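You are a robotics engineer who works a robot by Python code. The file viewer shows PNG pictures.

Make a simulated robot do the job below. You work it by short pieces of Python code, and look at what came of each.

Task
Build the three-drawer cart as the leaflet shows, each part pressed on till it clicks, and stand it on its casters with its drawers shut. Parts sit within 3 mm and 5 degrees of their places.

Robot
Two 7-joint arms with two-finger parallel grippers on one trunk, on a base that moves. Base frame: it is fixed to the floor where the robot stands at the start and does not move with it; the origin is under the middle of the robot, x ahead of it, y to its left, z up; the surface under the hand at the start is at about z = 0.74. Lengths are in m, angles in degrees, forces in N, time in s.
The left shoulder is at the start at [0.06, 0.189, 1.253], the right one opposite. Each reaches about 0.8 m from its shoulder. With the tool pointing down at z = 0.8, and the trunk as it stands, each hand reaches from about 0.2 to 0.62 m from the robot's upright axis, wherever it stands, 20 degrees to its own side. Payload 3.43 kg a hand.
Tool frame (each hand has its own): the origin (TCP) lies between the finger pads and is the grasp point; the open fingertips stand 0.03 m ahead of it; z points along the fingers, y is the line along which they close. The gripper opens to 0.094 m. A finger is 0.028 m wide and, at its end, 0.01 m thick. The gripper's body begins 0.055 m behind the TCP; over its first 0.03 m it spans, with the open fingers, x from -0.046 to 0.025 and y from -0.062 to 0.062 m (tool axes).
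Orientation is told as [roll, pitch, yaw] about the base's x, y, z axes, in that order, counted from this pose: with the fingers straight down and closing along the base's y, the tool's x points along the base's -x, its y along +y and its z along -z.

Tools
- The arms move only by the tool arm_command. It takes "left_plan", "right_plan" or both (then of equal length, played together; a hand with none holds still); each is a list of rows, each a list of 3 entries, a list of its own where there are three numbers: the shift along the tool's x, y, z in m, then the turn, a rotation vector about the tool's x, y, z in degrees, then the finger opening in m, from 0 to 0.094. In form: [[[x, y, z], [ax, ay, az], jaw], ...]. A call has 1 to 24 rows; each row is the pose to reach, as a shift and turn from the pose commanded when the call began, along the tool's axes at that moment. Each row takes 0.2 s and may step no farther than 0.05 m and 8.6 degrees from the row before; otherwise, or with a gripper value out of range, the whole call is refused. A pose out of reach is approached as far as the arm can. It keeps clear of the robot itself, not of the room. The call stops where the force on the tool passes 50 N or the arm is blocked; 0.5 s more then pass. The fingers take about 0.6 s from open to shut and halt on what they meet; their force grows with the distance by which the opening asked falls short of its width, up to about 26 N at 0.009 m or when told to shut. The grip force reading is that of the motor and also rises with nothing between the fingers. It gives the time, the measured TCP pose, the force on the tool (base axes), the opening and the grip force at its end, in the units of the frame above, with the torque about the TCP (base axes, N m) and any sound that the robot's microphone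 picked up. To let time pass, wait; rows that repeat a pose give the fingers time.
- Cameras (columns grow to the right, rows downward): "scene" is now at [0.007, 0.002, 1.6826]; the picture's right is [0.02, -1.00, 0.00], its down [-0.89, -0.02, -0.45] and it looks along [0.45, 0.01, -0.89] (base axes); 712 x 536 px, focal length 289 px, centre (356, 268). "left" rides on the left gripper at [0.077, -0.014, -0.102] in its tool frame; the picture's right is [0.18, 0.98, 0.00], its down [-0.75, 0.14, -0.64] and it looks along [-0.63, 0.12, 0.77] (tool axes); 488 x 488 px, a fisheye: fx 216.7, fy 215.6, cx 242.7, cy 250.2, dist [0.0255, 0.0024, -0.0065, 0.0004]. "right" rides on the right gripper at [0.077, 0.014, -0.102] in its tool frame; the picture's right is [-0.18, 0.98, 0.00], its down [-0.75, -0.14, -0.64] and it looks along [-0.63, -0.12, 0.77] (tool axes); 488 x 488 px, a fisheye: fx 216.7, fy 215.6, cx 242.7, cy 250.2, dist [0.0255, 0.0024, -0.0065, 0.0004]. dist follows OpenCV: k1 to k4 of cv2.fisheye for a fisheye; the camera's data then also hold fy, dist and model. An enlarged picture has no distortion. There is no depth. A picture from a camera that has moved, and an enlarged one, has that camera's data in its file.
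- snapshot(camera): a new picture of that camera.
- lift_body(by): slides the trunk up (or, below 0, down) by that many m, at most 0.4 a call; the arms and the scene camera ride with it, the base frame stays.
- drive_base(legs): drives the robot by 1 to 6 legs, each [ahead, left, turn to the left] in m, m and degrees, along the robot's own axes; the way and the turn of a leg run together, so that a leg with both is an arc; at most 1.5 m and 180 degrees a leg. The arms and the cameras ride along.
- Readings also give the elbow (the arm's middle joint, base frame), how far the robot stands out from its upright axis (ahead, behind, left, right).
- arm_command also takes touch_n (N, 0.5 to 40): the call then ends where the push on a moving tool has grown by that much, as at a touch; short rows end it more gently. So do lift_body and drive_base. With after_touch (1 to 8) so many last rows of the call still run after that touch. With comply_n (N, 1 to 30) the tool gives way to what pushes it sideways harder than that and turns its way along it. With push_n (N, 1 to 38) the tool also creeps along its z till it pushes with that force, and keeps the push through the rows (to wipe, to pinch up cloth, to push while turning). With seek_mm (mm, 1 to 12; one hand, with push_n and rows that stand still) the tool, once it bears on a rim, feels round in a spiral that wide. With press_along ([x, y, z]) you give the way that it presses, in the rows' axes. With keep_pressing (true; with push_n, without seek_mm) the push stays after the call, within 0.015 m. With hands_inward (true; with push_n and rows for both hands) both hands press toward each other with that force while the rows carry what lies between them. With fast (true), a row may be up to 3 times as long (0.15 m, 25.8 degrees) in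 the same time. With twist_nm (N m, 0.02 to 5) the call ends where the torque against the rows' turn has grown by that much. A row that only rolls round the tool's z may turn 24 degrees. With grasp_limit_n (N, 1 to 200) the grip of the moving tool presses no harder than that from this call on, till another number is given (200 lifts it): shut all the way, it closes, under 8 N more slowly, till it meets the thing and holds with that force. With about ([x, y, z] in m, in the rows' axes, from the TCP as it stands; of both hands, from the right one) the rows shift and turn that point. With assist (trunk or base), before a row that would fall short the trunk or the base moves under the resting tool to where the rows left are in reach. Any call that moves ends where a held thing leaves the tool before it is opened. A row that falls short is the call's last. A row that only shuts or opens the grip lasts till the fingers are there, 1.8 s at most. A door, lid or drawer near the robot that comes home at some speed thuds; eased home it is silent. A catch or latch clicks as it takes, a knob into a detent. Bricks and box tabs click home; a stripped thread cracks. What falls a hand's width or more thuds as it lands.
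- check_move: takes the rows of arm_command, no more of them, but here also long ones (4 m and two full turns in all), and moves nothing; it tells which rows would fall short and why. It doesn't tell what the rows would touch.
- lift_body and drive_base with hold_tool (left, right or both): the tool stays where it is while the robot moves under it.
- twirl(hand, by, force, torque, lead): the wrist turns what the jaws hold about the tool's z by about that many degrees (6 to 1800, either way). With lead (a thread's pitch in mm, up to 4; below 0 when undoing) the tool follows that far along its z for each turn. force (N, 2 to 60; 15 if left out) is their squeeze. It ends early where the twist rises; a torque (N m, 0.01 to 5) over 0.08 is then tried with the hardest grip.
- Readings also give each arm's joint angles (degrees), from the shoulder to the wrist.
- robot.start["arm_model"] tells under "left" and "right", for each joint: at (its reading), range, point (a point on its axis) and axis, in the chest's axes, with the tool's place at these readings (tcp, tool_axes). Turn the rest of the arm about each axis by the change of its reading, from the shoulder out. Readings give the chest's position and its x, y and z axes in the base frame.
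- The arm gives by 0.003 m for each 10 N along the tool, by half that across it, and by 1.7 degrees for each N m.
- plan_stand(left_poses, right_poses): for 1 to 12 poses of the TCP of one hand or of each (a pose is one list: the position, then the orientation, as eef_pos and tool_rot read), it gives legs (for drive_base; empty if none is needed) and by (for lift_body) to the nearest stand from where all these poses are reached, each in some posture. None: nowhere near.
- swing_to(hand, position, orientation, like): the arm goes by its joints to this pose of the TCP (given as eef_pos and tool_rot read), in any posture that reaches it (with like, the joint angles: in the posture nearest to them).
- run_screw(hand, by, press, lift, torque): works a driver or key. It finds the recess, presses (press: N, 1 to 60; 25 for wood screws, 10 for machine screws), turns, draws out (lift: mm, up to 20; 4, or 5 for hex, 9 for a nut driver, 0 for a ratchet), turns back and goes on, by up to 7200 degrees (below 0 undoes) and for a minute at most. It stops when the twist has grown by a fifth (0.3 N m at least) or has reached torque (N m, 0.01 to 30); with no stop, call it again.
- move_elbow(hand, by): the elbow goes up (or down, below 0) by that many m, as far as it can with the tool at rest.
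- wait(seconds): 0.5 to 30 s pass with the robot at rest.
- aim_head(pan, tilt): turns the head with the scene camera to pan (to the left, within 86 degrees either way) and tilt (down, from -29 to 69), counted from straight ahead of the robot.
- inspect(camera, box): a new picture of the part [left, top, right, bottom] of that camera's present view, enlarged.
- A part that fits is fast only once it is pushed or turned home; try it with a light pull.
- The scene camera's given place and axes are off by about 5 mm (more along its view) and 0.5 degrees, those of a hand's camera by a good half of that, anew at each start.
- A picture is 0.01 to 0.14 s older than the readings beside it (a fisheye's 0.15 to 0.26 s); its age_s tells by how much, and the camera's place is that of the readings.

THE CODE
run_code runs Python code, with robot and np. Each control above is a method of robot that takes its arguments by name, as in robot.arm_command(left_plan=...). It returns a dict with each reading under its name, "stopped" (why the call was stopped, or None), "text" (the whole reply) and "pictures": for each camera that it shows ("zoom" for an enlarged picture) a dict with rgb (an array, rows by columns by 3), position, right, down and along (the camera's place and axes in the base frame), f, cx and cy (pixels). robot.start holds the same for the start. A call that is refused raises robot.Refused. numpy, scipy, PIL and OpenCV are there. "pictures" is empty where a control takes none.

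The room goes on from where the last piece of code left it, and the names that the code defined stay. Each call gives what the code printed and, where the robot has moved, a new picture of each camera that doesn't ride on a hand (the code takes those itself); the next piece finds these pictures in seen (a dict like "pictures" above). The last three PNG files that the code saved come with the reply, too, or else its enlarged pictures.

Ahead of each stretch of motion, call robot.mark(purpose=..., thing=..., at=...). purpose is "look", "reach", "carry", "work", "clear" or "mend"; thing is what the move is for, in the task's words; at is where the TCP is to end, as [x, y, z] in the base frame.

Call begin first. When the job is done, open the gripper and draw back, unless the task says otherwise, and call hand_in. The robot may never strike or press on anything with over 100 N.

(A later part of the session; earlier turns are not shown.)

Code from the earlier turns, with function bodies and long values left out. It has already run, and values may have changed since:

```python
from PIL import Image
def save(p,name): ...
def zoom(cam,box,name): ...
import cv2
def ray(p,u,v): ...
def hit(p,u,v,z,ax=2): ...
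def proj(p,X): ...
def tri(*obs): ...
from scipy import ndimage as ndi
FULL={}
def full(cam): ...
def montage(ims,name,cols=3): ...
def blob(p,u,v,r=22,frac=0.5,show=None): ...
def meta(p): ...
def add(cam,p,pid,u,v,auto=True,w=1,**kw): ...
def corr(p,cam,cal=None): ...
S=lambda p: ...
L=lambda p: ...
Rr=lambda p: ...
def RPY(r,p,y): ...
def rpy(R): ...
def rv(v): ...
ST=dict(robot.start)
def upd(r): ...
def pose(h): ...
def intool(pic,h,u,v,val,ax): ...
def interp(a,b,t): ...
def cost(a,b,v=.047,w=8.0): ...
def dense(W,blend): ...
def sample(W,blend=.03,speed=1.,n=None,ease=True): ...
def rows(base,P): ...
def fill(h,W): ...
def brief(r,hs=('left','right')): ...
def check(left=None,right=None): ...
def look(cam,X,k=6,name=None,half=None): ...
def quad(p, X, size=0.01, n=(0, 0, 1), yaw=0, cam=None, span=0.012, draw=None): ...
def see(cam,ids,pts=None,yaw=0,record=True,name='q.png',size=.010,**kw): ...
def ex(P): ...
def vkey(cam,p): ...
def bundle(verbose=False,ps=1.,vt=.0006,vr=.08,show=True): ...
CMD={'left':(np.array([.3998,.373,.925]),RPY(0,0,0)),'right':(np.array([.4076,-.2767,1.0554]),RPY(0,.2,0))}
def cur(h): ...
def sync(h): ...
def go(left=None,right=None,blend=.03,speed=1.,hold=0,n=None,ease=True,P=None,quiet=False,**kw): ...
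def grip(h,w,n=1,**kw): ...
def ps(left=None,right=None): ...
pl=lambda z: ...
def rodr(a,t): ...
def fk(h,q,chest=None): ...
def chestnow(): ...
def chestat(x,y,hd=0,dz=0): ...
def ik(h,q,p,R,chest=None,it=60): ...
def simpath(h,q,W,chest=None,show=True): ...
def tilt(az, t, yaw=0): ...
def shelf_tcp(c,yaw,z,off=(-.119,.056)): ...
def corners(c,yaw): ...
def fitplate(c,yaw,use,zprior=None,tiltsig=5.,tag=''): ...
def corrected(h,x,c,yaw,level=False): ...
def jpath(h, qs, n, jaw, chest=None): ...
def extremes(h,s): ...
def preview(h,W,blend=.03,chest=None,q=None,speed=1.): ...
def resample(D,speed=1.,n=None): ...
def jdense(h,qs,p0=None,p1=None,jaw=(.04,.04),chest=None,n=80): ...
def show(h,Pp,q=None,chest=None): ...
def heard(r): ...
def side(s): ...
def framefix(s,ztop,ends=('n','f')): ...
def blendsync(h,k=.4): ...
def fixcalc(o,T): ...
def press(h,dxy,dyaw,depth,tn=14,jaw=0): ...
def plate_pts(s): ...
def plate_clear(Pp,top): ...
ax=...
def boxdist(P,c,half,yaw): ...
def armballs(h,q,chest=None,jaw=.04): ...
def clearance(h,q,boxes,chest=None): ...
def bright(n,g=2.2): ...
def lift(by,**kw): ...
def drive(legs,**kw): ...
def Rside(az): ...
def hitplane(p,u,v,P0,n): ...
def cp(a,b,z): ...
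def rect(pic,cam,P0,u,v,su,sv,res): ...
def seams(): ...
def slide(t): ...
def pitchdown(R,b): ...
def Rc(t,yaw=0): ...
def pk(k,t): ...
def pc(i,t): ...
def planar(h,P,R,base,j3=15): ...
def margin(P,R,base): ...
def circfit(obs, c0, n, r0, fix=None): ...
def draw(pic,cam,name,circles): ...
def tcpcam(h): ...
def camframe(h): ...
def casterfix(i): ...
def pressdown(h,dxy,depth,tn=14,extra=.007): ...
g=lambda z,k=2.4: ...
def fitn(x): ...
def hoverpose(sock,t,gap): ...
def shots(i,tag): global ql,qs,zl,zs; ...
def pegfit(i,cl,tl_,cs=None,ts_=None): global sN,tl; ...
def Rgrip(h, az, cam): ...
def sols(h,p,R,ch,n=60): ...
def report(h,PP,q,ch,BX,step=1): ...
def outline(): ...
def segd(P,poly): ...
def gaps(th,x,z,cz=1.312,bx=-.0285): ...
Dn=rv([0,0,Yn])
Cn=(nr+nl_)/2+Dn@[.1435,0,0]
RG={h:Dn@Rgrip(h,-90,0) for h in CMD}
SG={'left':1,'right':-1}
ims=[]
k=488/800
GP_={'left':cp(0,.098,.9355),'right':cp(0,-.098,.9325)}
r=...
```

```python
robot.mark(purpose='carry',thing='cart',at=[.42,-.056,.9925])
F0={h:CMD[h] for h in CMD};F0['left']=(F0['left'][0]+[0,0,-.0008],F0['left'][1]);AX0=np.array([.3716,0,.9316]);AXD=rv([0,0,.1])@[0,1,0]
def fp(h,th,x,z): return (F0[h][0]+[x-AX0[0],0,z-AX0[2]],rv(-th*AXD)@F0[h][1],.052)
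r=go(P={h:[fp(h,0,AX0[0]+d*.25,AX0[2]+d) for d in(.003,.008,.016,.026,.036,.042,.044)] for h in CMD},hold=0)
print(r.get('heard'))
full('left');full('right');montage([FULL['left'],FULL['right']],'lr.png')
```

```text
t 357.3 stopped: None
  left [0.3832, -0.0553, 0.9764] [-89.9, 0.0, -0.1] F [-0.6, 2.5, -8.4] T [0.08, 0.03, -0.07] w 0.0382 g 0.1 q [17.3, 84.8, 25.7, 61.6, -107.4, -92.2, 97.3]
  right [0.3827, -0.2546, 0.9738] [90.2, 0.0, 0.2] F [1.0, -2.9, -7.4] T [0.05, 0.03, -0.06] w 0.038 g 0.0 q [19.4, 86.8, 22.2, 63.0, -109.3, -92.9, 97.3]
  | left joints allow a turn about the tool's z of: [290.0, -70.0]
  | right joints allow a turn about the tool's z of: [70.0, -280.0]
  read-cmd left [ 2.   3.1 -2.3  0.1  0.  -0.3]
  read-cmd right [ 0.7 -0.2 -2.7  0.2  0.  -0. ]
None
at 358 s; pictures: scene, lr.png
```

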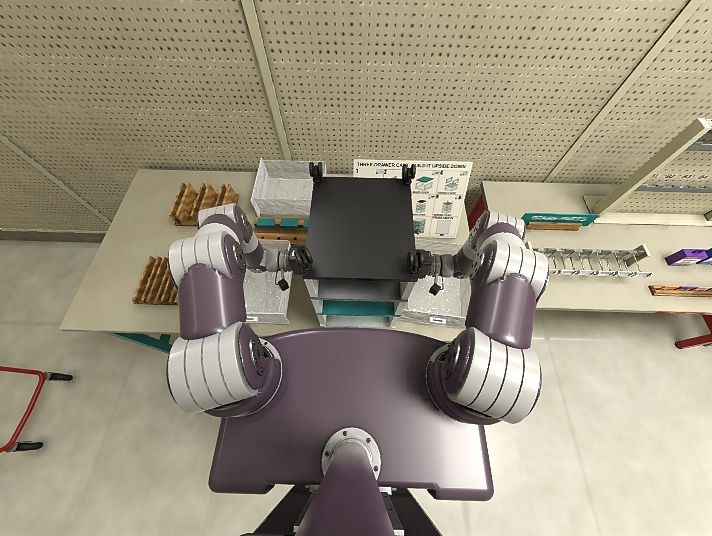

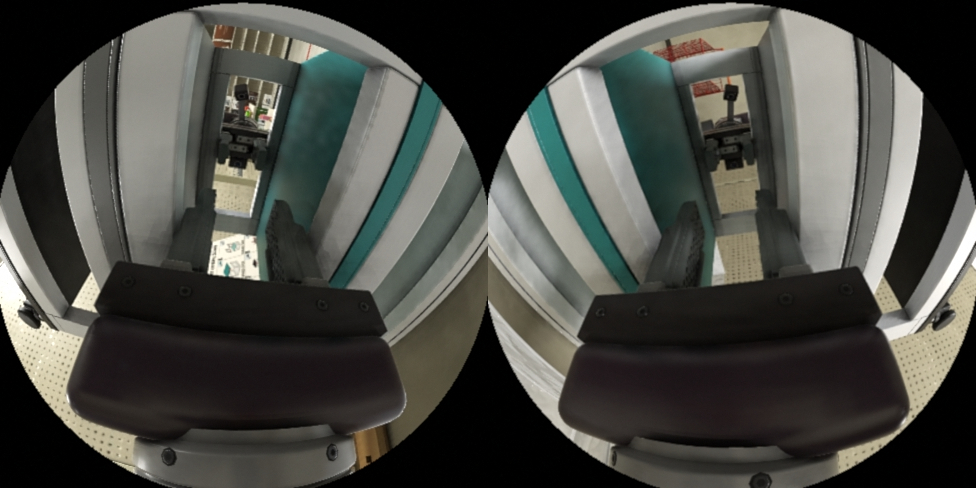

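```python
from scipy.interpolate import PchipInterpolator as PI
thk=[0,15,30,60,90,120,150,165,180];fx=PI(thk,[.3826,.415,.44,.468,.47,.468,.455,.438,.42]);fz=PI(thk,[.9756,1.025,1.05,1.068,1.072,1.072,1.068,1.055,1.022])
ths=np.r_[1.5,4.5,9,np.arange(15,88,6.5),90]
ths2=np.r_[93,np.arange(98,170,6.5),174,177.5,179.3,180]
print(np.min([gaps(t,fx(t),fz(t)) for t in np.linspace(0,180,91)],0))
P1={h:[fp(h,t,float(fx(t)),float(fz(t))) for t in ths] for h in CMD}
rc=robot.check_move(**{h+'_plan':rows(CMD[h],[fp(h,t,float(fx(t)),float(fz(t))) for t in np.linspace(8,180,23)]) for h in CMD});print(rc['text'])
for h in CMD: report(h,[fp(h,t,float(fx(t)),float(fz(t))) for t in np.linspace(0,180,25)],np.array(ST[h+'_joint angles']),chestnow(),{'D':([.4,.2*SG[h]-.156+.16*SG[h],.795],[.15,.125,.055],0)},4)
if 'every row' in rc['text']:
    r=go(P=P1);print(r.get('heard'))
    full('left');full('right');montage([FULL['left'],FULL['right']],'lr.png')
```

```text
[0.0317 0.0487 0.0488]
every row is in reach
[ 0.381 -0.058  0.979] [  17.   84.   26.   62. -107.  -92.   97.] 0.000 D 0.070(body) tip 0.211
[ 0.439 -0.058  1.053] [  15.   73.   26.   63. -104.  -95.   77.] 0.000 D 0.139(body) tip 0.263
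[ 0.467 -0.058  1.071] [  14.   73.   26.   57. -102.  -96.   54.] 0.000 D 0.135(cam) tip 0.277
[ 0.469 -0.058  1.075] [  14.   71.   29.   54. -102.  -96.   25.] 0.000 D 0.121(cam) tip 0.281
[ 0.467 -0.058  1.075] [  14.   69.   34.   51. -102.  -96.   -4.] 0.000 D 0.125(cam) tip 0.281
[ 0.454 -0.058  1.071] [  14.   66.   40.   49. -103.  -96.  -36.] 0.000 D 0.146(cam) tip 0.277
[ 0.419 -0.058  1.025] [  15.   70.   47.   43. -105.  -95.  -71.] 0.000 D 0.115(body) tip 0.242
[ 0.382 -0.254  0.976] [  19.   87.   22.   63. -109.  -93.   98.] 0.000 D 0.068(body) tip 0.209
[ 0.439 -0.254  1.051] [  17.   76.   22.   64. -106.  -95.   77.] 0.000 D 0.137(body) tip 0.261
[ 0.467 -0.254  1.069] [  16.   75.   22.   58. -104.  -96.   54.] 0.000 D 0.133(cam) tip 0.275
[ 0.469 -0.254  1.073] [  16.   73.   25.   56. -104.  -97.   25.] 0.000 D 0.120(cam) tip 0.278
[ 0.467 -0.254  1.073] [  16.   72.   29.   53. -104.  -97.   -5.] 0.000 D 0.123(cam) tip 0.278
[ 0.454 -0.254  1.069] [  16.   69.   35.   52. -105.  -97.  -36.] 0.000 D 0.144(cam) tip 0.275
[ 0.419 -0.254  1.023] [  18.   72.   42.   47. -107.  -96.  -72.] 0.000 D 0.113(body) tip 0.240
t 363.5 stopped: None
  left [0.4703, -0.056, 1.0711] [100.7, -88.9, 169.1] F [-0.4, 4.3, -7.3] T [-0.04, -0.2, -0.03] w 0.041 g 0.1 q [14.0, 71.7, 29.1, 53.2, -102.9, -96.4, 24.0]
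  right [0.4691, -0.2541, 1.0711] [-87.5, -89.0, 177.3] F [0.0, -3.9, -8.1] T [-0.02, -0.22, 0.01] w 0.0408 g 0.0 q [15.9, 72.8, 25.9, 56.2, -104.1, -96.5, 23.0]
  | left joints allow a turn about the tool's z of: [210.0, -150.0]
  | right joints allow a turn about the tool's z of: [150.0, -210.0]
  read-cmd left [ 1.7  2.4 -4.  -0.1 -1.1 -0.3]
  read-cmd right [-0.3  0.3 -1.8  0.1 -1.  -0.3]
None
at 364 s; pictures: scene, lr.png
```

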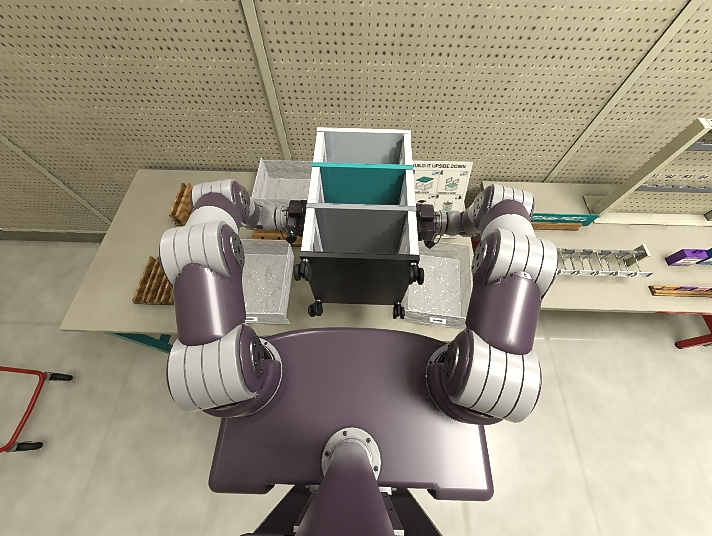

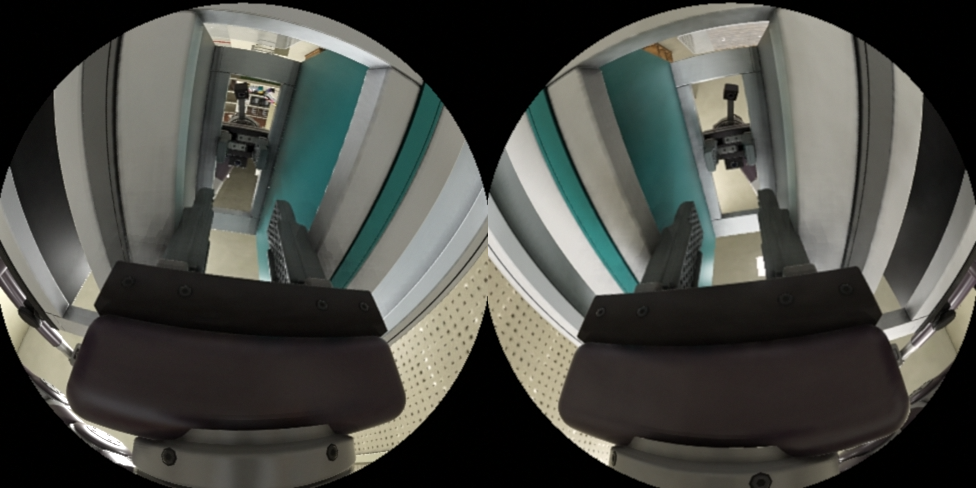

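```python
def fp(h,th,x,z): return (F0[h][0]+[x-AX0[0],0,z-AX0[2]],rv(-th*AXD)@F0[h][1],.057)
P2={h:[fp(h,t,float(fx(t)),float(fz(t))) for t in ths2] for h in CMD}
r=go(P=P2);print(r.get('heard'))
full('left');full('right');montage([FULL['left'],FULL['right']],'lr.png')
```

```text
t 369.6 stopped: None
  left [0.4207, -0.0542, 1.0221] [90.0, 0.0, 179.6] F [-1.6, 4.2, -7.7] T [0.08, -0.05, -0.12] w 0.0383 g 0.1 q [15.7, 70.6, 46.1, 42.9, -105.3, -95.6, -70.6]
  right [0.42, -0.2542, 1.0209] [-90.0, 0.1, 179.7] F [1.4, -3.5, -8.6] T [-0.07, 0.01, -0.17] w 0.0383 g 0.1 q [17.6, 71.8, 42.4, 46.7, -106.3, -95.6, -71.9]
  | left joints allow a turn about the tool's z of: [110.0, -250.0]
  | right joints allow a turn about the tool's z of: [250.0, -110.0]
  read-cmd left [ 2.1  4.2 -3.  -0.  -0.  -0.4]
  read-cmd right [ 0.6  0.2 -2.  -0.  -0.1 -0.3]
None
at 370 s; pictures: scene, lr.png
```

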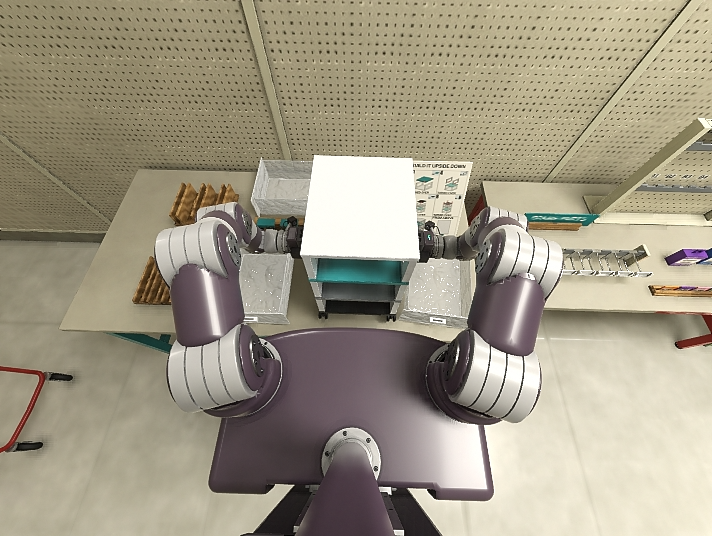

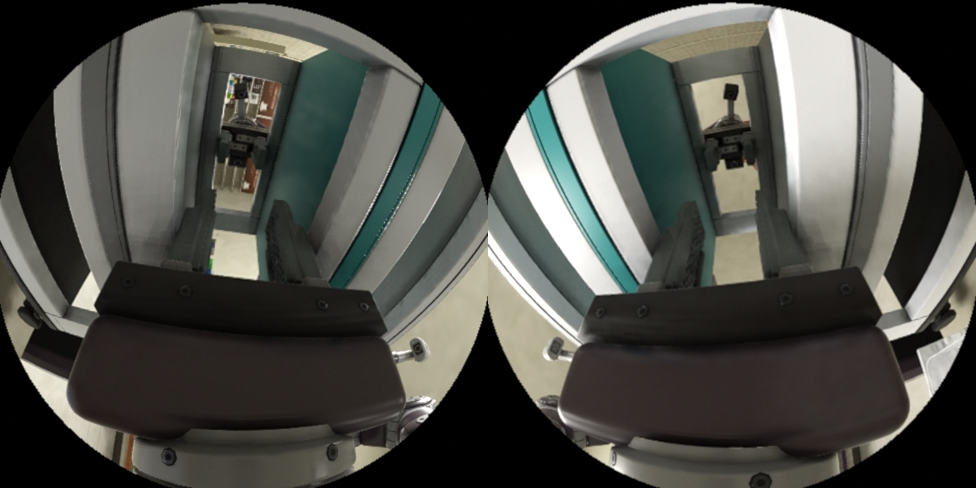

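```python
zs_=[1.016,1.011,1.006,1.002,.999,.9965,.9945,.9925,.9905,.9885,.9865,.9845]
r=go(P={h:[fp(h,180,.42,z) for z in zs_] for h in CMD},touch_n=7);print(r.get('heard'))
z=zoom('scene',[290,240,430,345],'sd.png')
```

```text
t 374.9 stopped: stopped in row 12 (left hand): the force on the tool changed by as much as was asked; the commanded pose now lies on the row's line, as far along as the tool got
  left [0.4213, -0.0547, 0.9898] [90.1, 0.0, 179.6] F [0.1, 1.4, -1.0] T [-0.07, -0.06, -0.1] w 0.0383 g 0.0 q [15.5, 79.4, 42.0, 37.4, -105.0, -95.8, -69.7]
  right [0.4208, -0.2541, 0.9907] [-90.1, 0.0, 179.8] F [2.1, -0.9, -0.1] T [0.06, -0.04, 0.04] w 0.0383 g 0.1 q [17.7, 80.4, 38.6, 40.9, -106.4, -95.9, -70.9]
  | left joints allow a turn about the tool's z of: [110.0, -250.0]
  | right joints allow a turn about the tool's z of: [250.0, -110.0]
  | heard: pop
  | stopped in row 12 (left hand): the force on the tool changed by as much as was asked; the commanded pose now lies on the row's line, as far along as the tool got
  read-cmd left [0. 0. 0. 0. 0. 0.]
  read-cmd right [0. 0. 0. 0. 0. 0.]
pop
at 375 s; pictures: scene, sd.png
```

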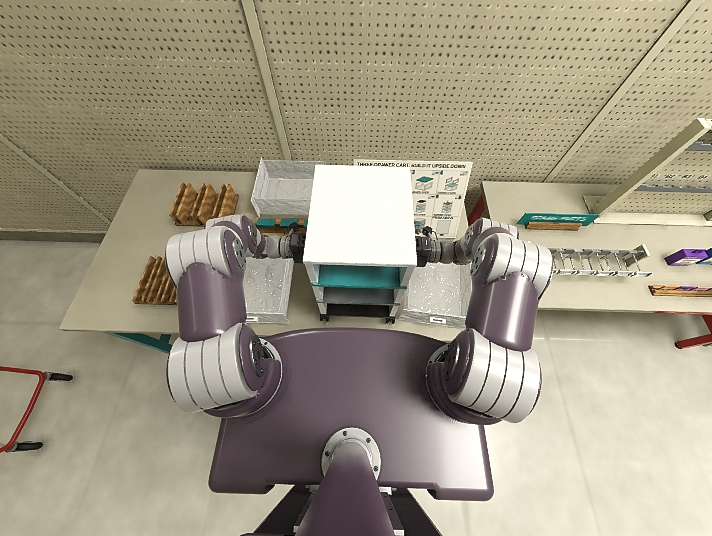

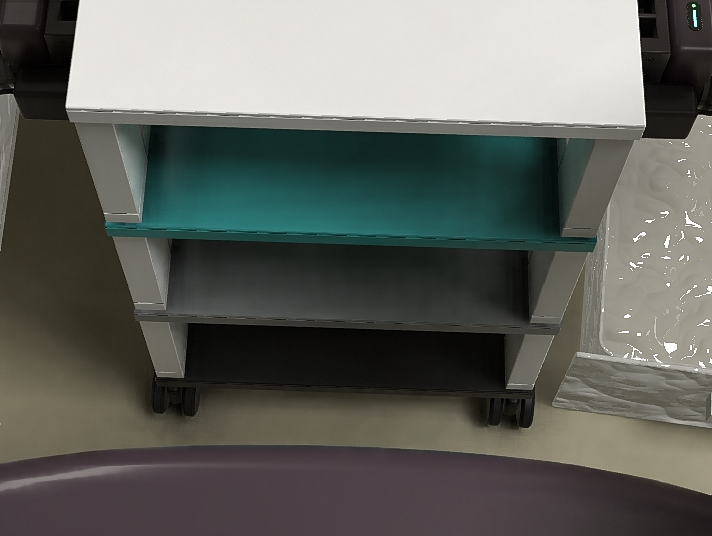

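```python
BEF={h:FULL[h] for h in CMD};print(r['text'][-700:])
full('left');full('right')
def up(p,k=2): return cv2.resize(g(p,1.7),None,fx=k,fy=k,interpolation=cv2.INTER_CUBIC)
montage([up(BEF['left']),up(FULL['left'])],'bl.png',cols=2);montage([up(BEF['right']),up(FULL['right'])],'br.png',cols=2)
```

```text
e: 0.1
right_joint angles: [17.7, 80.4, 38.6, 40.9, -106.4, -95.9, -70.9]
right_elbow: [0.2987, -0.4221, 1.231]
left joints allow a turn about the tool's z of: [110.0, -250.0]
right joints allow a turn about the tool's z of: [250.0, -110.0]
trunk travel left (down, up): [-0.887, 0.103]
robot x, y, heading: [-0.0284, -0.1508, 0.1]
stands out: [0.555, 0.23, 0.334, 0.349]
chest position: [-0.0246, -0.1493, 1.3148]
chest axes: [[1.0, 0.0025, -0.0026], [-0.0025, 1.0, -0.0001], [0.0026, 0.0002, 1.0]]
head pan, tilt: [1.4, 62.9]
heard: pop
stopped in row 12 (left hand): the force on the tool changed by as much as was asked; the commanded pose now lies on the row's line, as far along as the tool got
at 377 s; pictures: bl.png, br.png
```

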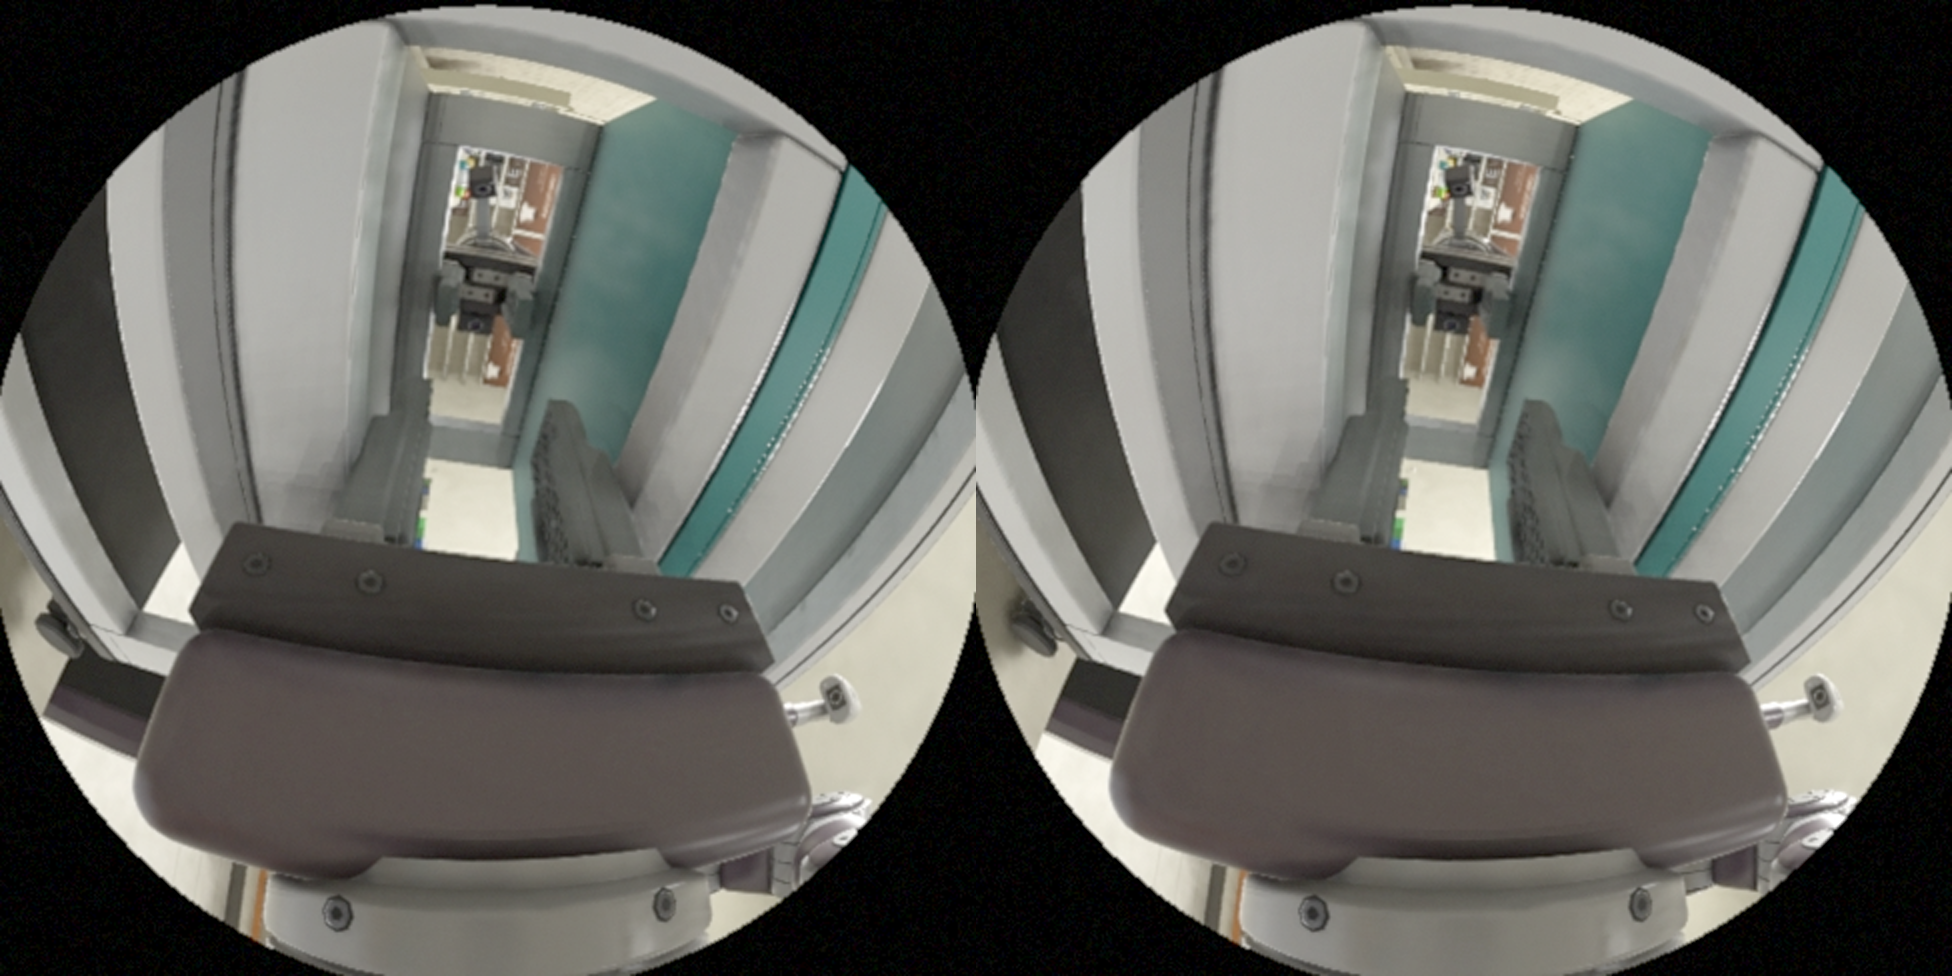

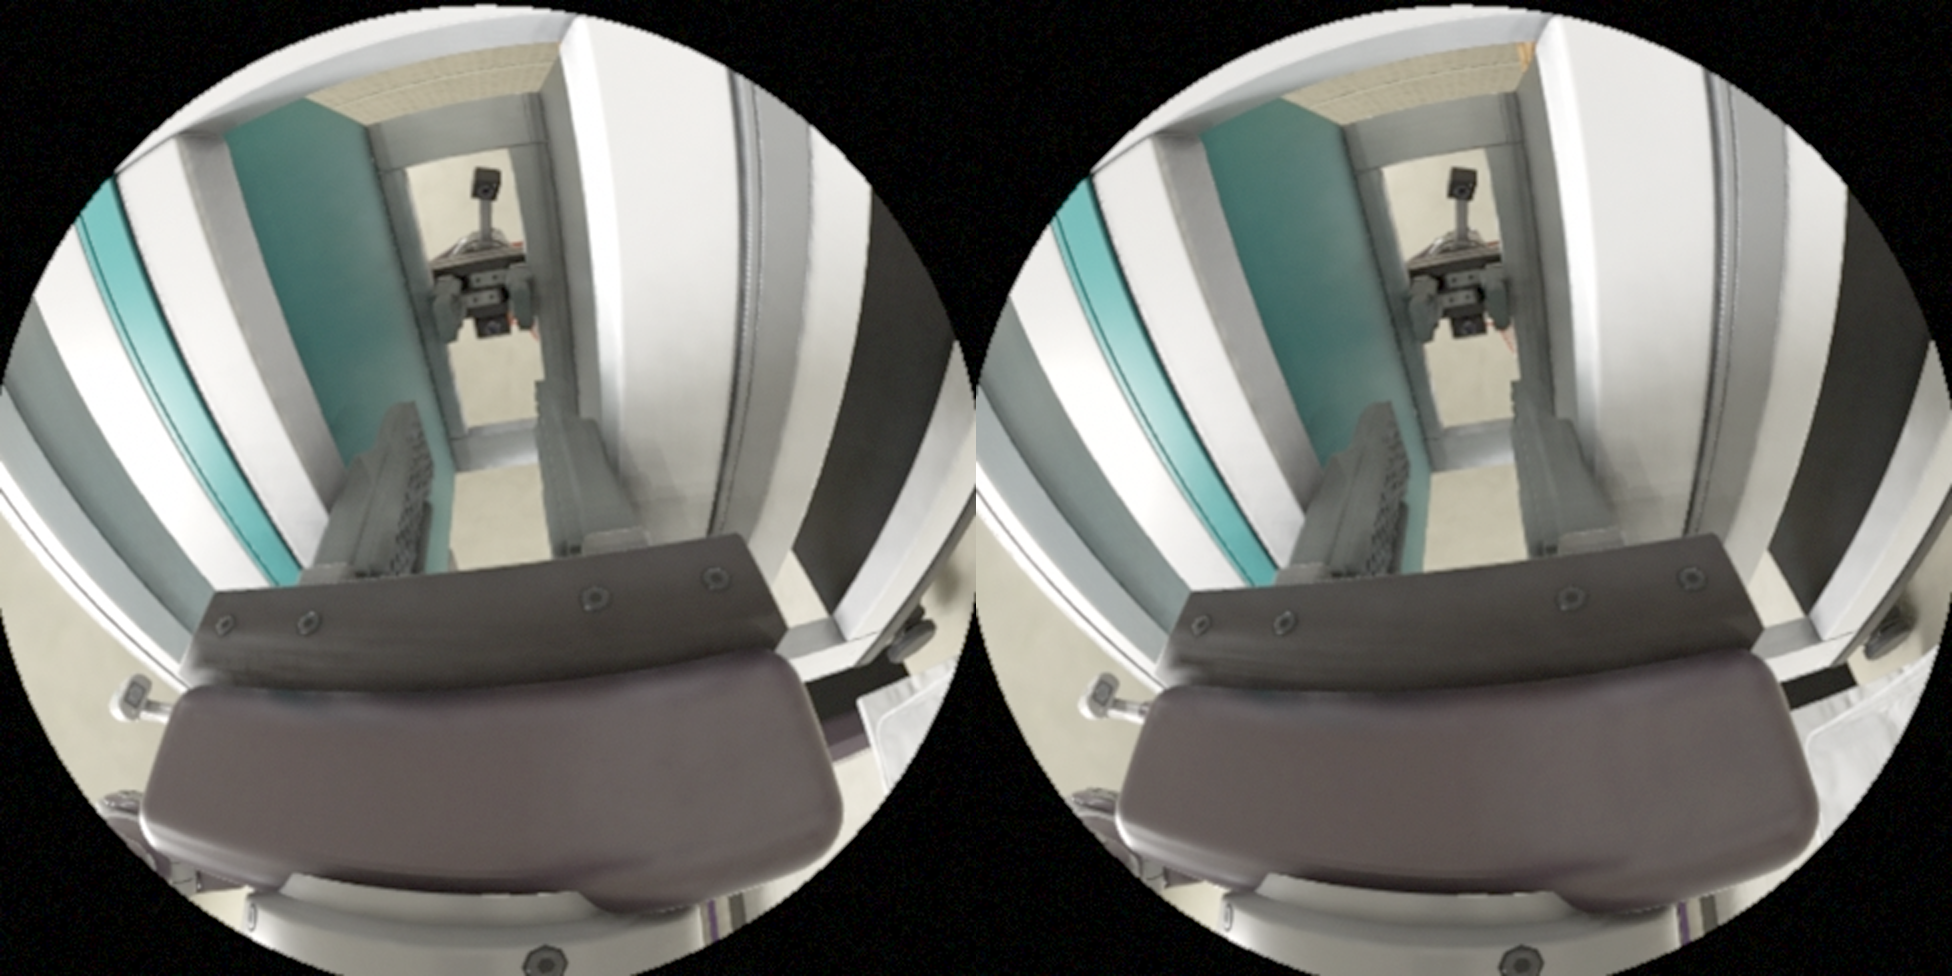

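```python
def rectf(p,h,zs,xs):
    # sample the side face of the cart (in the hand's own frame), mean along the rails
    q=dict(FULL[h]);q=corr(q,h);im=cv2.cvtColor(np.asarray(p['rgb']).astype(np.float32),cv2.COLOR_RGB2GRAY)
    y=-.1545+SG[h]*.125
    UV=np.array([[proj(q,[x,y,z]) for z in zs] for x in xs]).astype(np.float32)
    return cv2.remap(im,UV[...,0]-.5,UV[...,1]-.5,cv2.INTER_CUBIC).mean(0)
zs=np.arange(.90,1.085,.0001)
import matplotlib;matplotlib.use('Agg');import matplotlib.pyplot as plt
fig,ax=plt.subplots(4,1,figsize=(16,12))
for k,(h,xr) in enumerate((('left',(.455,.475)),('left',(.495,.515)),('right',(.455,.475)),('right',(.495,.515)))):
    xs=np.linspace(*xr,25);a=rectf(BEF[h],h,zs,xs);b=rectf(FULL[h],h,zs,xs);ax[k].plot(zs,a,zs,b);ax[k].set_title(h+str(xr))
    ga=np.gradient(ndi.gaussian_filter1d(a,3));gb=np.gradient(ndi.gaussian_filter1d(b,3));out=[]
    from scipy.signal import find_peaks
    for i in find_peaks(np.abs(ga),height=.7,distance=12)[0]:
        if i<25 or i>len(zs)-25: continue
        sh=np.arange(-8,8.01,.1);c=[np.sum(ga[i-7:i+8]*np.interp(np.arange(i-7,i+8)+s_,np.arange(len(zs)),gb))/np.linalg.norm(np.interp(np.arange(i-7,i+8)+s_,np.arange(len(zs)),gb)) for s_ in sh]
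        out.append('%.4f:%+.2f'%(zs[i],sh[np.argmax(c)]*.1))
    print(h,xr,' '.join(out))
plt.tight_layout();plt.savefig('pf.png',dpi=90)
ims=[]
for h in CMD:
    for zz in(.990+.057,.990-.057): ims.append(g(look(h,[.485,-.1545+SG[h]*.125,zz],half=30),1.5))
montage(ims,'seam.png',cols=4)
```

```text
Traceback (most recent call last):
  File "code184", line 8, in <module>
    import matplotlib;matplotlib.use('Agg');import matplotlib.pyplot as plt
    ^^^^^^^^^^^^^^^^^
ModuleNotFoundError: No module named 'matplotlib'
at 377 s; pictures: none, as the robot has not moved
```

```python
from scipy.signal import find_peaks
img=np.full((1000,len(zs),3),255,np.uint8)
def shifts(A_,B_,h,xr,k=None):
    xs=np.linspace(*xr,25);a=rectf(A_,h,zs,xs);b=rectf(B_,h,zs,xs)
    if k is not None:
        for v,col in((a,(0,0,255)),(b,(255,0,0))): cv2.polylines(img,[np.c_[np.arange(len(zs)),250*k+249-v*.95].astype(np.int32)],False,col,1)
    ga=np.gradient(ndi.gaussian_filter1d(a,3));gb=np.gradient(ndi.gaussian_filter1d(b,3));out=[]
    for i in find_peaks(np.abs(ga),height=.7,distance=12)[0]:
        if i<25 or i>len(zs)-25: continue
        sh=np.arange(-8,8.01,.1);c=[]
        for s_ in sh:
            w=np.interp(np.arange(i-9,i+10)+s_,np.arange(len(zs)),gb);c.append(ga[i-9:i+10]@w/np.linalg.norm(w))
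        out.append('%.4f:%+.2f'%(zs[i],sh[np.argmax(c)]*.1))
    print(h,xr,' '.join(out))
for k,(h,xr) in enumerate((('left',(.455,.475)),('left',(.495,.515)),('right',(.455,.475)),('right',(.495,.515)))): shifts(BEF[h],FULL[h],h,xr,k)
for zz in np.arange(.9,1.085,.01): cv2.putText(img,'%.2f'%zz,(int((zz-.9)*1e4),12),0,.45,(0,0,0))
Image.fromarray(img).save('pf.png')
ims=[]
for h in CMD:
    for zz in(.990+.057,.990-.057): ims.append(g(look(h,[.485,-.1545+SG[h]*.125,zz],half=30),1.5))
montage(ims,'seam.png',cols=4)
```

```text
left (0.455, 0.475) 0.9025:-0.15 0.9165:-0.12 0.9281:-0.08 0.9313:-0.00 0.9331:+0.03 0.9576:-0.06 0.9597:+0.05 0.9611:+0.08 0.9659:+0.02 0.9686:+0.04 0.9720:+0.04 0.9742:+0.07 0.9758:+0.16 0.9796:+0.22 0.9830:+0.20 0.9844:+0.19 0.9864:+0.24 0.9876:+0.27 0.9896:+0.03 0.9939:+0.01 0.9974:-0.01 1.0167:+0.02 1.0245:+0.10 1.0263:-0.00 1.0398:+0.06 1.0411:+0.04 1.0423:+0.05 1.0439:+0.14 1.0537:+0.28 1.0549:+0.41 1.0565:+0.46 1.0578:+0.46 1.0804:+0.66 1.0820:+0.65
left (0.495, 0.515) 0.9167:-0.09 0.9283:-0.04 0.9316:+0.01 0.9336:+0.13 0.9577:-0.02 0.9612:+0.05 0.9634:+0.15 0.9658:+0.07 0.9681:-0.00 0.9720:+0.06 0.9747:+0.38 0.9766:+0.31 0.9796:+0.27 0.9837:+0.25 0.9864:+0.24 0.9876:+0.33 0.9895:+0.03 0.9910:+0.09 0.9942:+0.10 1.0167:-0.00 1.0244:+0.09 1.0265:-0.02 1.0420:+0.01 1.0437:+0.37 1.0544:+0.53 1.0556:+0.54 1.0571:+0.53 1.0583:+0.53 1.0816:+0.70
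right (0.455, 0.475) 0.9173:+0.12 0.9300:+0.08 0.9322:+0.05 0.9341:+0.02 0.9569:+0.03 0.9584:+0.05 0.9614:+0.02 0.9657:+0.01 0.9718:+0.02 0.9740:+0.07 0.9752:+0.06 0.9765:+0.06 0.9826:-0.01 0.9857:-0.00 0.9883:+0.05 0.9927:-0.01 0.9966:+0.04 1.0159:+0.02 1.0258:+0.03 1.0397:+0.02 1.0412:+0.02 1.0433:+0.02 1.0520:+0.03 1.0535:+0.03 1.0547:+0.03 1.0561:+0.03 1.0574:+0.05 1.0800:-0.01
right (0.495, 0.515) 0.9089:+0.03 0.9140:+0.07 0.9173:+0.02 0.9187:+0.03 0.9289:+0.04 0.9310:+0.03 0.9322:+0.02 0.9341:+0.01 0.9564:+0.19 0.9614:+0.01 0.9653:-0.00 0.9677:+0.02 0.9719:-0.06 0.9739:+0.01 0.9781:-0.04 0.9879:+0.03 0.9898:+0.02 0.9918:+0.03 0.9931:+0.03 1.0159:+0.02 1.0238:+0.01 1.0258:+0.03 1.0394:+0.05 1.0413:+0.03 1.0434:+0.03 1.0536:+0.02 1.0548:+0.02 1.0561:+0.02 1.0573:+0.02 1.0802:+0.04
at 380 s; pictures: pf.png, seam.png
```

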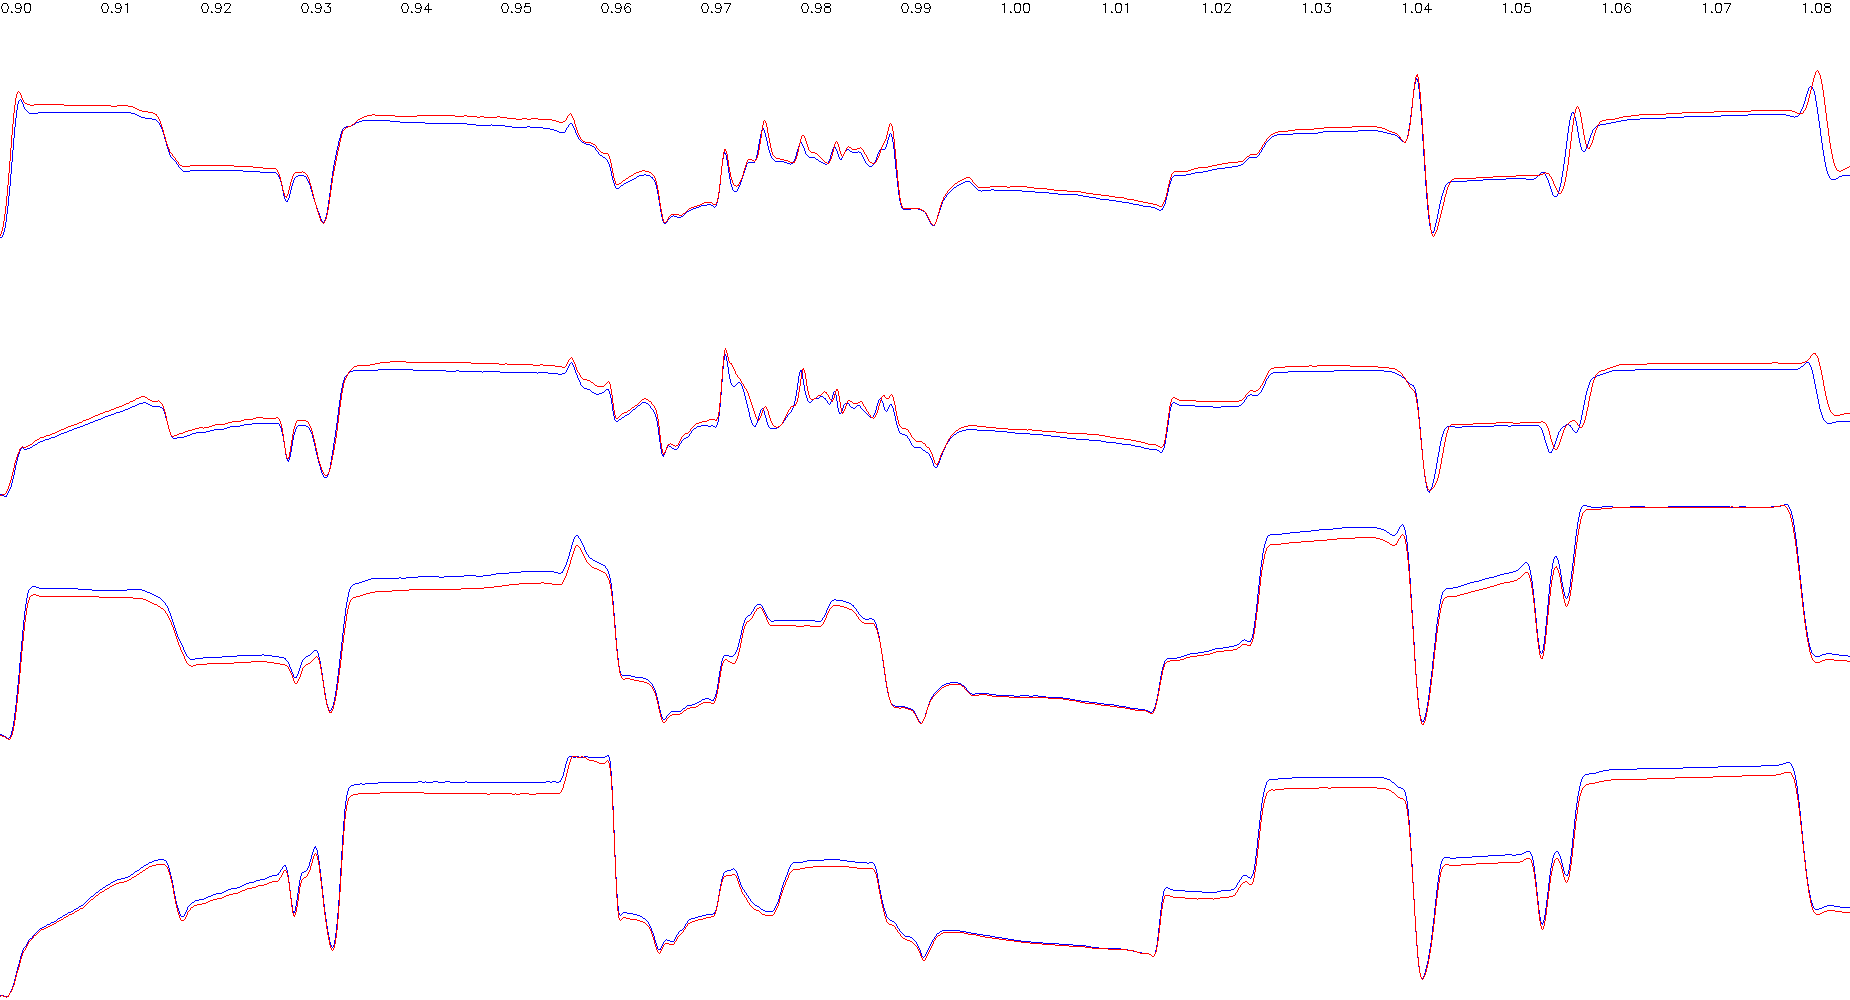

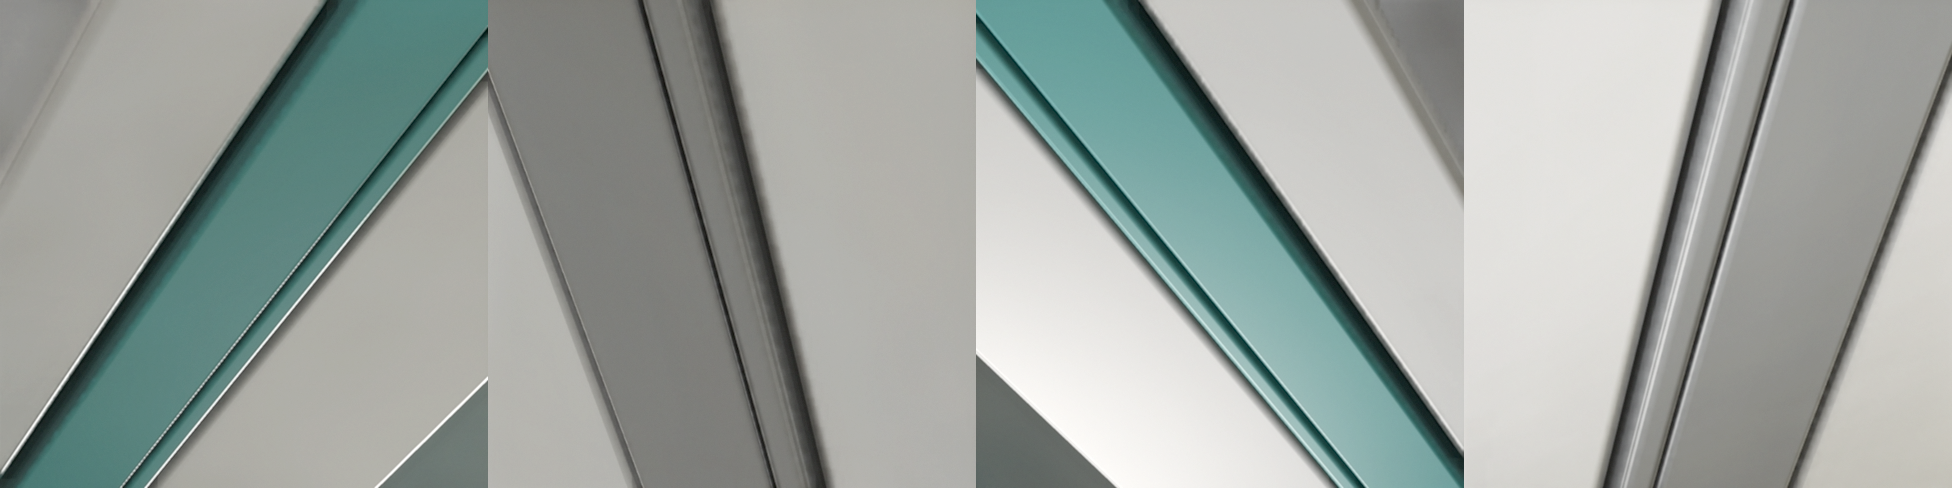

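```python
Cn=np.array([.421,-.1545,0]);Yn=0.;Dn=np.eye(3);TOPZ=.9902+.1916
BX={'cart':([Cn[0],Cn[1],.961],[.144,.126,.221],Yn)}
ch=chestnow();q0=np.array(ST['right_joint angles']);p,R=CMD['right']
p1=p+[0,-.085,.002];q1,e=ik('right',q0,p1,R,ch,it=200);print(np.round(q1))
PT=np.array([.418,-.047,TOPZ+.033]);azp=np.degrees(np.arctan2(PT[1]-(ch[0][1]-.189),PT[0]-(ch[0][0]+.06)));RP=tilt(azp,30,azp);print(azp)
qC,e=ik('right',[-38,20,20,90,0,25,0],PT+[0,0,.02],RP,ch,it=200);print(np.round(qC),e)
for qA,qB in(([32,45,30,90,-75,-75,-50],[-8,2,25,122,0,-16,-5]),):
    D=dense([(p,R,.018),(p1,R,.018)],0)[:-1]+jdense('right',[q1,qA,qB,qC],p0=(p1,R),p1=(PT+[0,0,.02],RP),jaw=(.018,0))
    PRr=resample(D);print(len(PRr));report('right',PRr,q0.copy(),ch,BX)
```

```text
[  28.   87.   31.   34. -115. -102.  -65.]
37.28454189122249
[-37.  14.  23.  97.  -0.  16.  -0.] 0.00016768338133624767
28
[ 0.421 -0.279  0.991] [  21.   82.   37.   39. -109.  -98.  -69.] 0.000 cart 0.053(body) tip -0.031
[ 0.421 -0.325  0.992] [  27.   86.   32.   36. -114. -101.  -67.] 0.000 cart 0.099(body) tip 0.014
[ 0.434 -0.346  1.011] [  29.   82.   33.   38. -112. -101.  -64.] 0.000 cart 0.115(body) tip 0.036
[ 0.45  -0.355  1.036] [  30.   74.   37.   44. -106.  -98.  -61.] 0.000 cart 0.117(body) tip 0.045
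[ 0.464 -0.362  1.059] [  31.   67.   40.   50. -101.  -94.  -58.] 0.000 cart 0.116(body) tip 0.053
[ 0.476 -0.369  1.08 ] [ 32.  60.  43.  56. -96. -90. -56.] 0.000 cart 0.115(body) tip 0.062
[ 0.486 -0.377  1.099] [ 32.  53.  45.  62. -91. -86. -53.] 0.000 cart 0.113(body) tip 0.071
[ 0.495 -0.386  1.116] [ 32.  46.  46.  68. -86. -82. -50.] 0.000 cart 0.112(body) tip 0.082
[ 0.503 -0.397  1.132] [ 32.  41.  48.  73. -81. -78. -48.] 0.000 cart 0.113(body) tip 0.095
[ 0.511 -0.411  1.146] [ 32.  35.  48.  77. -75. -73. -45.] 0.000 cart 0.115(body) tip 0.112
[ 0.519 -0.423  1.162] [ 31.  30.  48.  81. -70. -69. -42.] 0.000 cart 0.116(body) tip 0.127
[ 0.526 -0.432  1.178] [ 30.  26.  48.  85. -63. -64. -39.] 0.000 cart 0.114(body) tip 0.138
[ 0.531 -0.437  1.195] [ 28.  21.  48.  89. -56. -60. -35.] 0.000 cart 0.108(body) tip 0.146
[ 0.534 -0.438  1.211] [ 26.  17.  47.  92. -49. -55. -32.] 0.000 cart 0.104(body) tip 0.151
[ 0.534 -0.436  1.226] [ 23.  13.  46.  96. -42. -51. -28.] 0.000 cart 0.103(body) tip 0.154
[ 0.532 -0.429  1.24 ] [ 20.   9.  46.  99. -35. -47. -25.] 0.000 cart 0.106(body) tip 0.153
[ 0.527 -0.419  1.251] [ 17.   5.  45. 102. -28. -42. -21.] 0.000 cart 0.107(body) tip 0.149
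[ 0.52  -0.404  1.259] [ 13.   2.  44. 105. -21. -37. -17.] 0.000 cart 0.098(body) tip 0.139
[ 0.51  -0.384  1.263] [  9.  -1.  42. 108. -14. -32. -14.] 0.000 cart 0.085(body) tip 0.123
[ 0.496 -0.355  1.264] [  4.  -4.  41. 111.  -7. -27. -10.] 0.000 cart 0.079(body) tip 0.100
[ 0.478 -0.318  1.258] [ -2.  -5.  39. 113.  -2. -20.  -7.] 0.000 cart 0.062(cam) tip 0.068
[ 0.458 -0.279  1.246] [ -8.  -6.  37. 114.  -0. -13.  -5.] 0.000 cart 0.054(cam) tip 0.043
[ 0.445 -0.236  1.236] [-14.  -4.  36. 113.   0.  -6.  -4.] 0.000 cart 0.058(cam) tip 0.032
[ 0.441 -0.191  1.234] [-20.  -1.  35. 109.   2.   0.  -4.] 0.000 cart 0.064(cam) tip 0.029
[ 0.438 -0.145  1.235] [-25.   2.  33. 104.   1.   6.  -2.] 0.000 cart 0.071(cam) tip 0.029
[ 0.432 -0.1    1.236] [-31.   6.  31.  99.  -0.  11.  -0.] 0.000 cart 0.078(cam) tip 0.029
[ 0.424 -0.064  1.236] [-35.   9.  29.  95.  -0.  15.  -0.] 0.000 cart 0.082(cam) tip 0.028
[ 0.418 -0.047  1.235] [-37.  11.  28.  94.  -0.  17.  -0.] 0.000 cart 0.083(cam) tip 0.027
at 380 s; pictures: none, as the robot has not moved
```

```python
robot.mark(purpose='mend',thing='cart',at=[float(x) for x in PT])
r=grip('right',.018);print(r.get('heard'))
rc=robot.check_move(right_plan=rows(CMD['right'],PRr[:24]));print(rc['text'])
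if 'every row' in rc['text'] and r['right_width']<.022:
    r=go(P={'right':PRr});print(r.get('heard'),r['left_force'])
    full('left');shifts(BEF['left'],FULL['left'],'left',(.495,.515))
```

```text
t 380.4 stopped: None
  right [0.4191, -0.2541, 0.9902] [-90.1, -0.1, 179.8] F [-0.3, -0.4, 0.3] T [-0.01, 0.01, 0.01] w 0.0179 g 0.2 q [17.7, 80.3, 38.7, 41.0, -106.4, -95.8, -70.9]
  | left_mean force: [0.83, 1.7, -0.48]
  | right_mean force: [0.13, -0.43, 0.16]
  | right joints allow a turn about the tool's z of: [250.0, -110.0]
  read-cmd right [-1.7  0.  -0.5  0.   0.1  0. ]
None
every row is in reach
t 387.2 stopped: None
  right [0.4168, -0.0451, 1.2328] [-0.2, -29.8, 37.3] F [-0.5, 0.6, -0.5] T [-0.04, 0.02, -0.03] w 0.0 g 20.5 q [-37.2, 11.3, 27.5, 94.6, -0.4, 16.7, 0.3]
  | right joints allow a turn about the tool's z of: [170.0, -170.0]
  read-cmd right [-1.2  1.9 -2.  -0.3  0.1 -0.1]
None [0.4, 0.6, -0.3]
left (0.495, 0.515) 0.9172:+0.37 0.9295:+0.32 0.9318:+0.17 0.9338:+0.04 0.9574:+0.01 0.9608:+0.05 0.9627:+0.08 0.9654:+0.10 0.9675:+0.03 0.9715:+0.10 0.9740:+0.54 0.9760:+0.48 0.9788:+0.23 0.9809:+0.21 0.9830:+0.20 0.9852:+0.03 0.9867:+0.26 0.9886:-0.03 0.9900:+0.04 0.9932:+0.08 0.9961:+0.05 1.0152:+0.02 1.0227:+0.07 1.0247:+0.01 1.0399:+0.03 1.0415:+0.04 1.0520:+0.03 1.0546:+0.02 1.0558:+0.01 1.0770:-0.03 1.0784:-0.03
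at 387 s; pictures: scene
```

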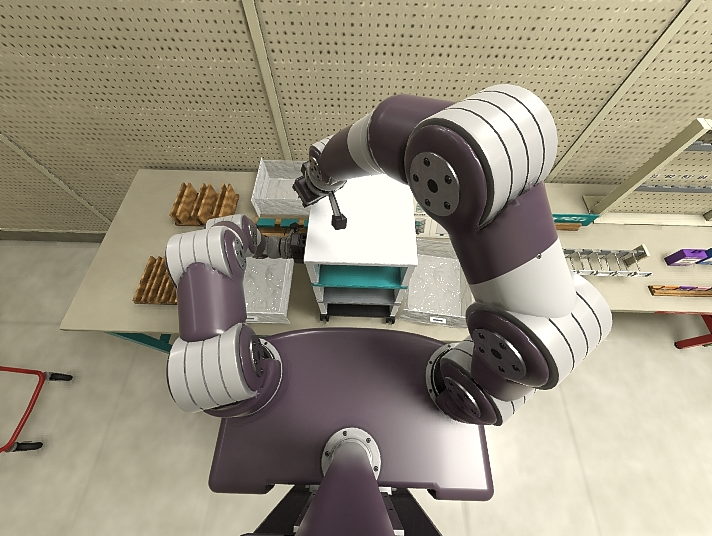

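```python
p,R=CMD['right']
r=go(P={'right':[(p-[0,0,z],R,0) for z in(.005,.01,.014,.0165,.0185,.0205,.022,.0235,.025,.0265,.028)]},touch_n=16);print(r.get('heard'),'left',r['left_force'],r['left_ft_torque'])
```

```text
t 392.1 stopped: stopped in row 11 (right hand): the force on the tool changed by as much as was asked; the commanded pose now lies on the row's line, as far along as the tool got
  right [0.4164, -0.045, 1.2155] [-0.1, -30.2, 37.5] F [1.4, -1.0, 0.2] T [-0.01, -0.04, 0.01] w 0.0 g 20.6 q [-37.2, 12.4, 29.1, 94.9, -0.1, 13.2, 0.0]
  | right joints allow a turn about the tool's z of: [170.0, -170.0]
  | stopped in row 11 (right hand): the force on the tool changed by as much as was asked; the commanded pose now lies on the row's line, as far along as the tool got
  read-cmd right [0. 0. 0. 0. 0. 0.]
None left [0.4, 0.1, -1.4] [-0.04, -0.14, 0.0]
at 392 s; pictures: scene
```

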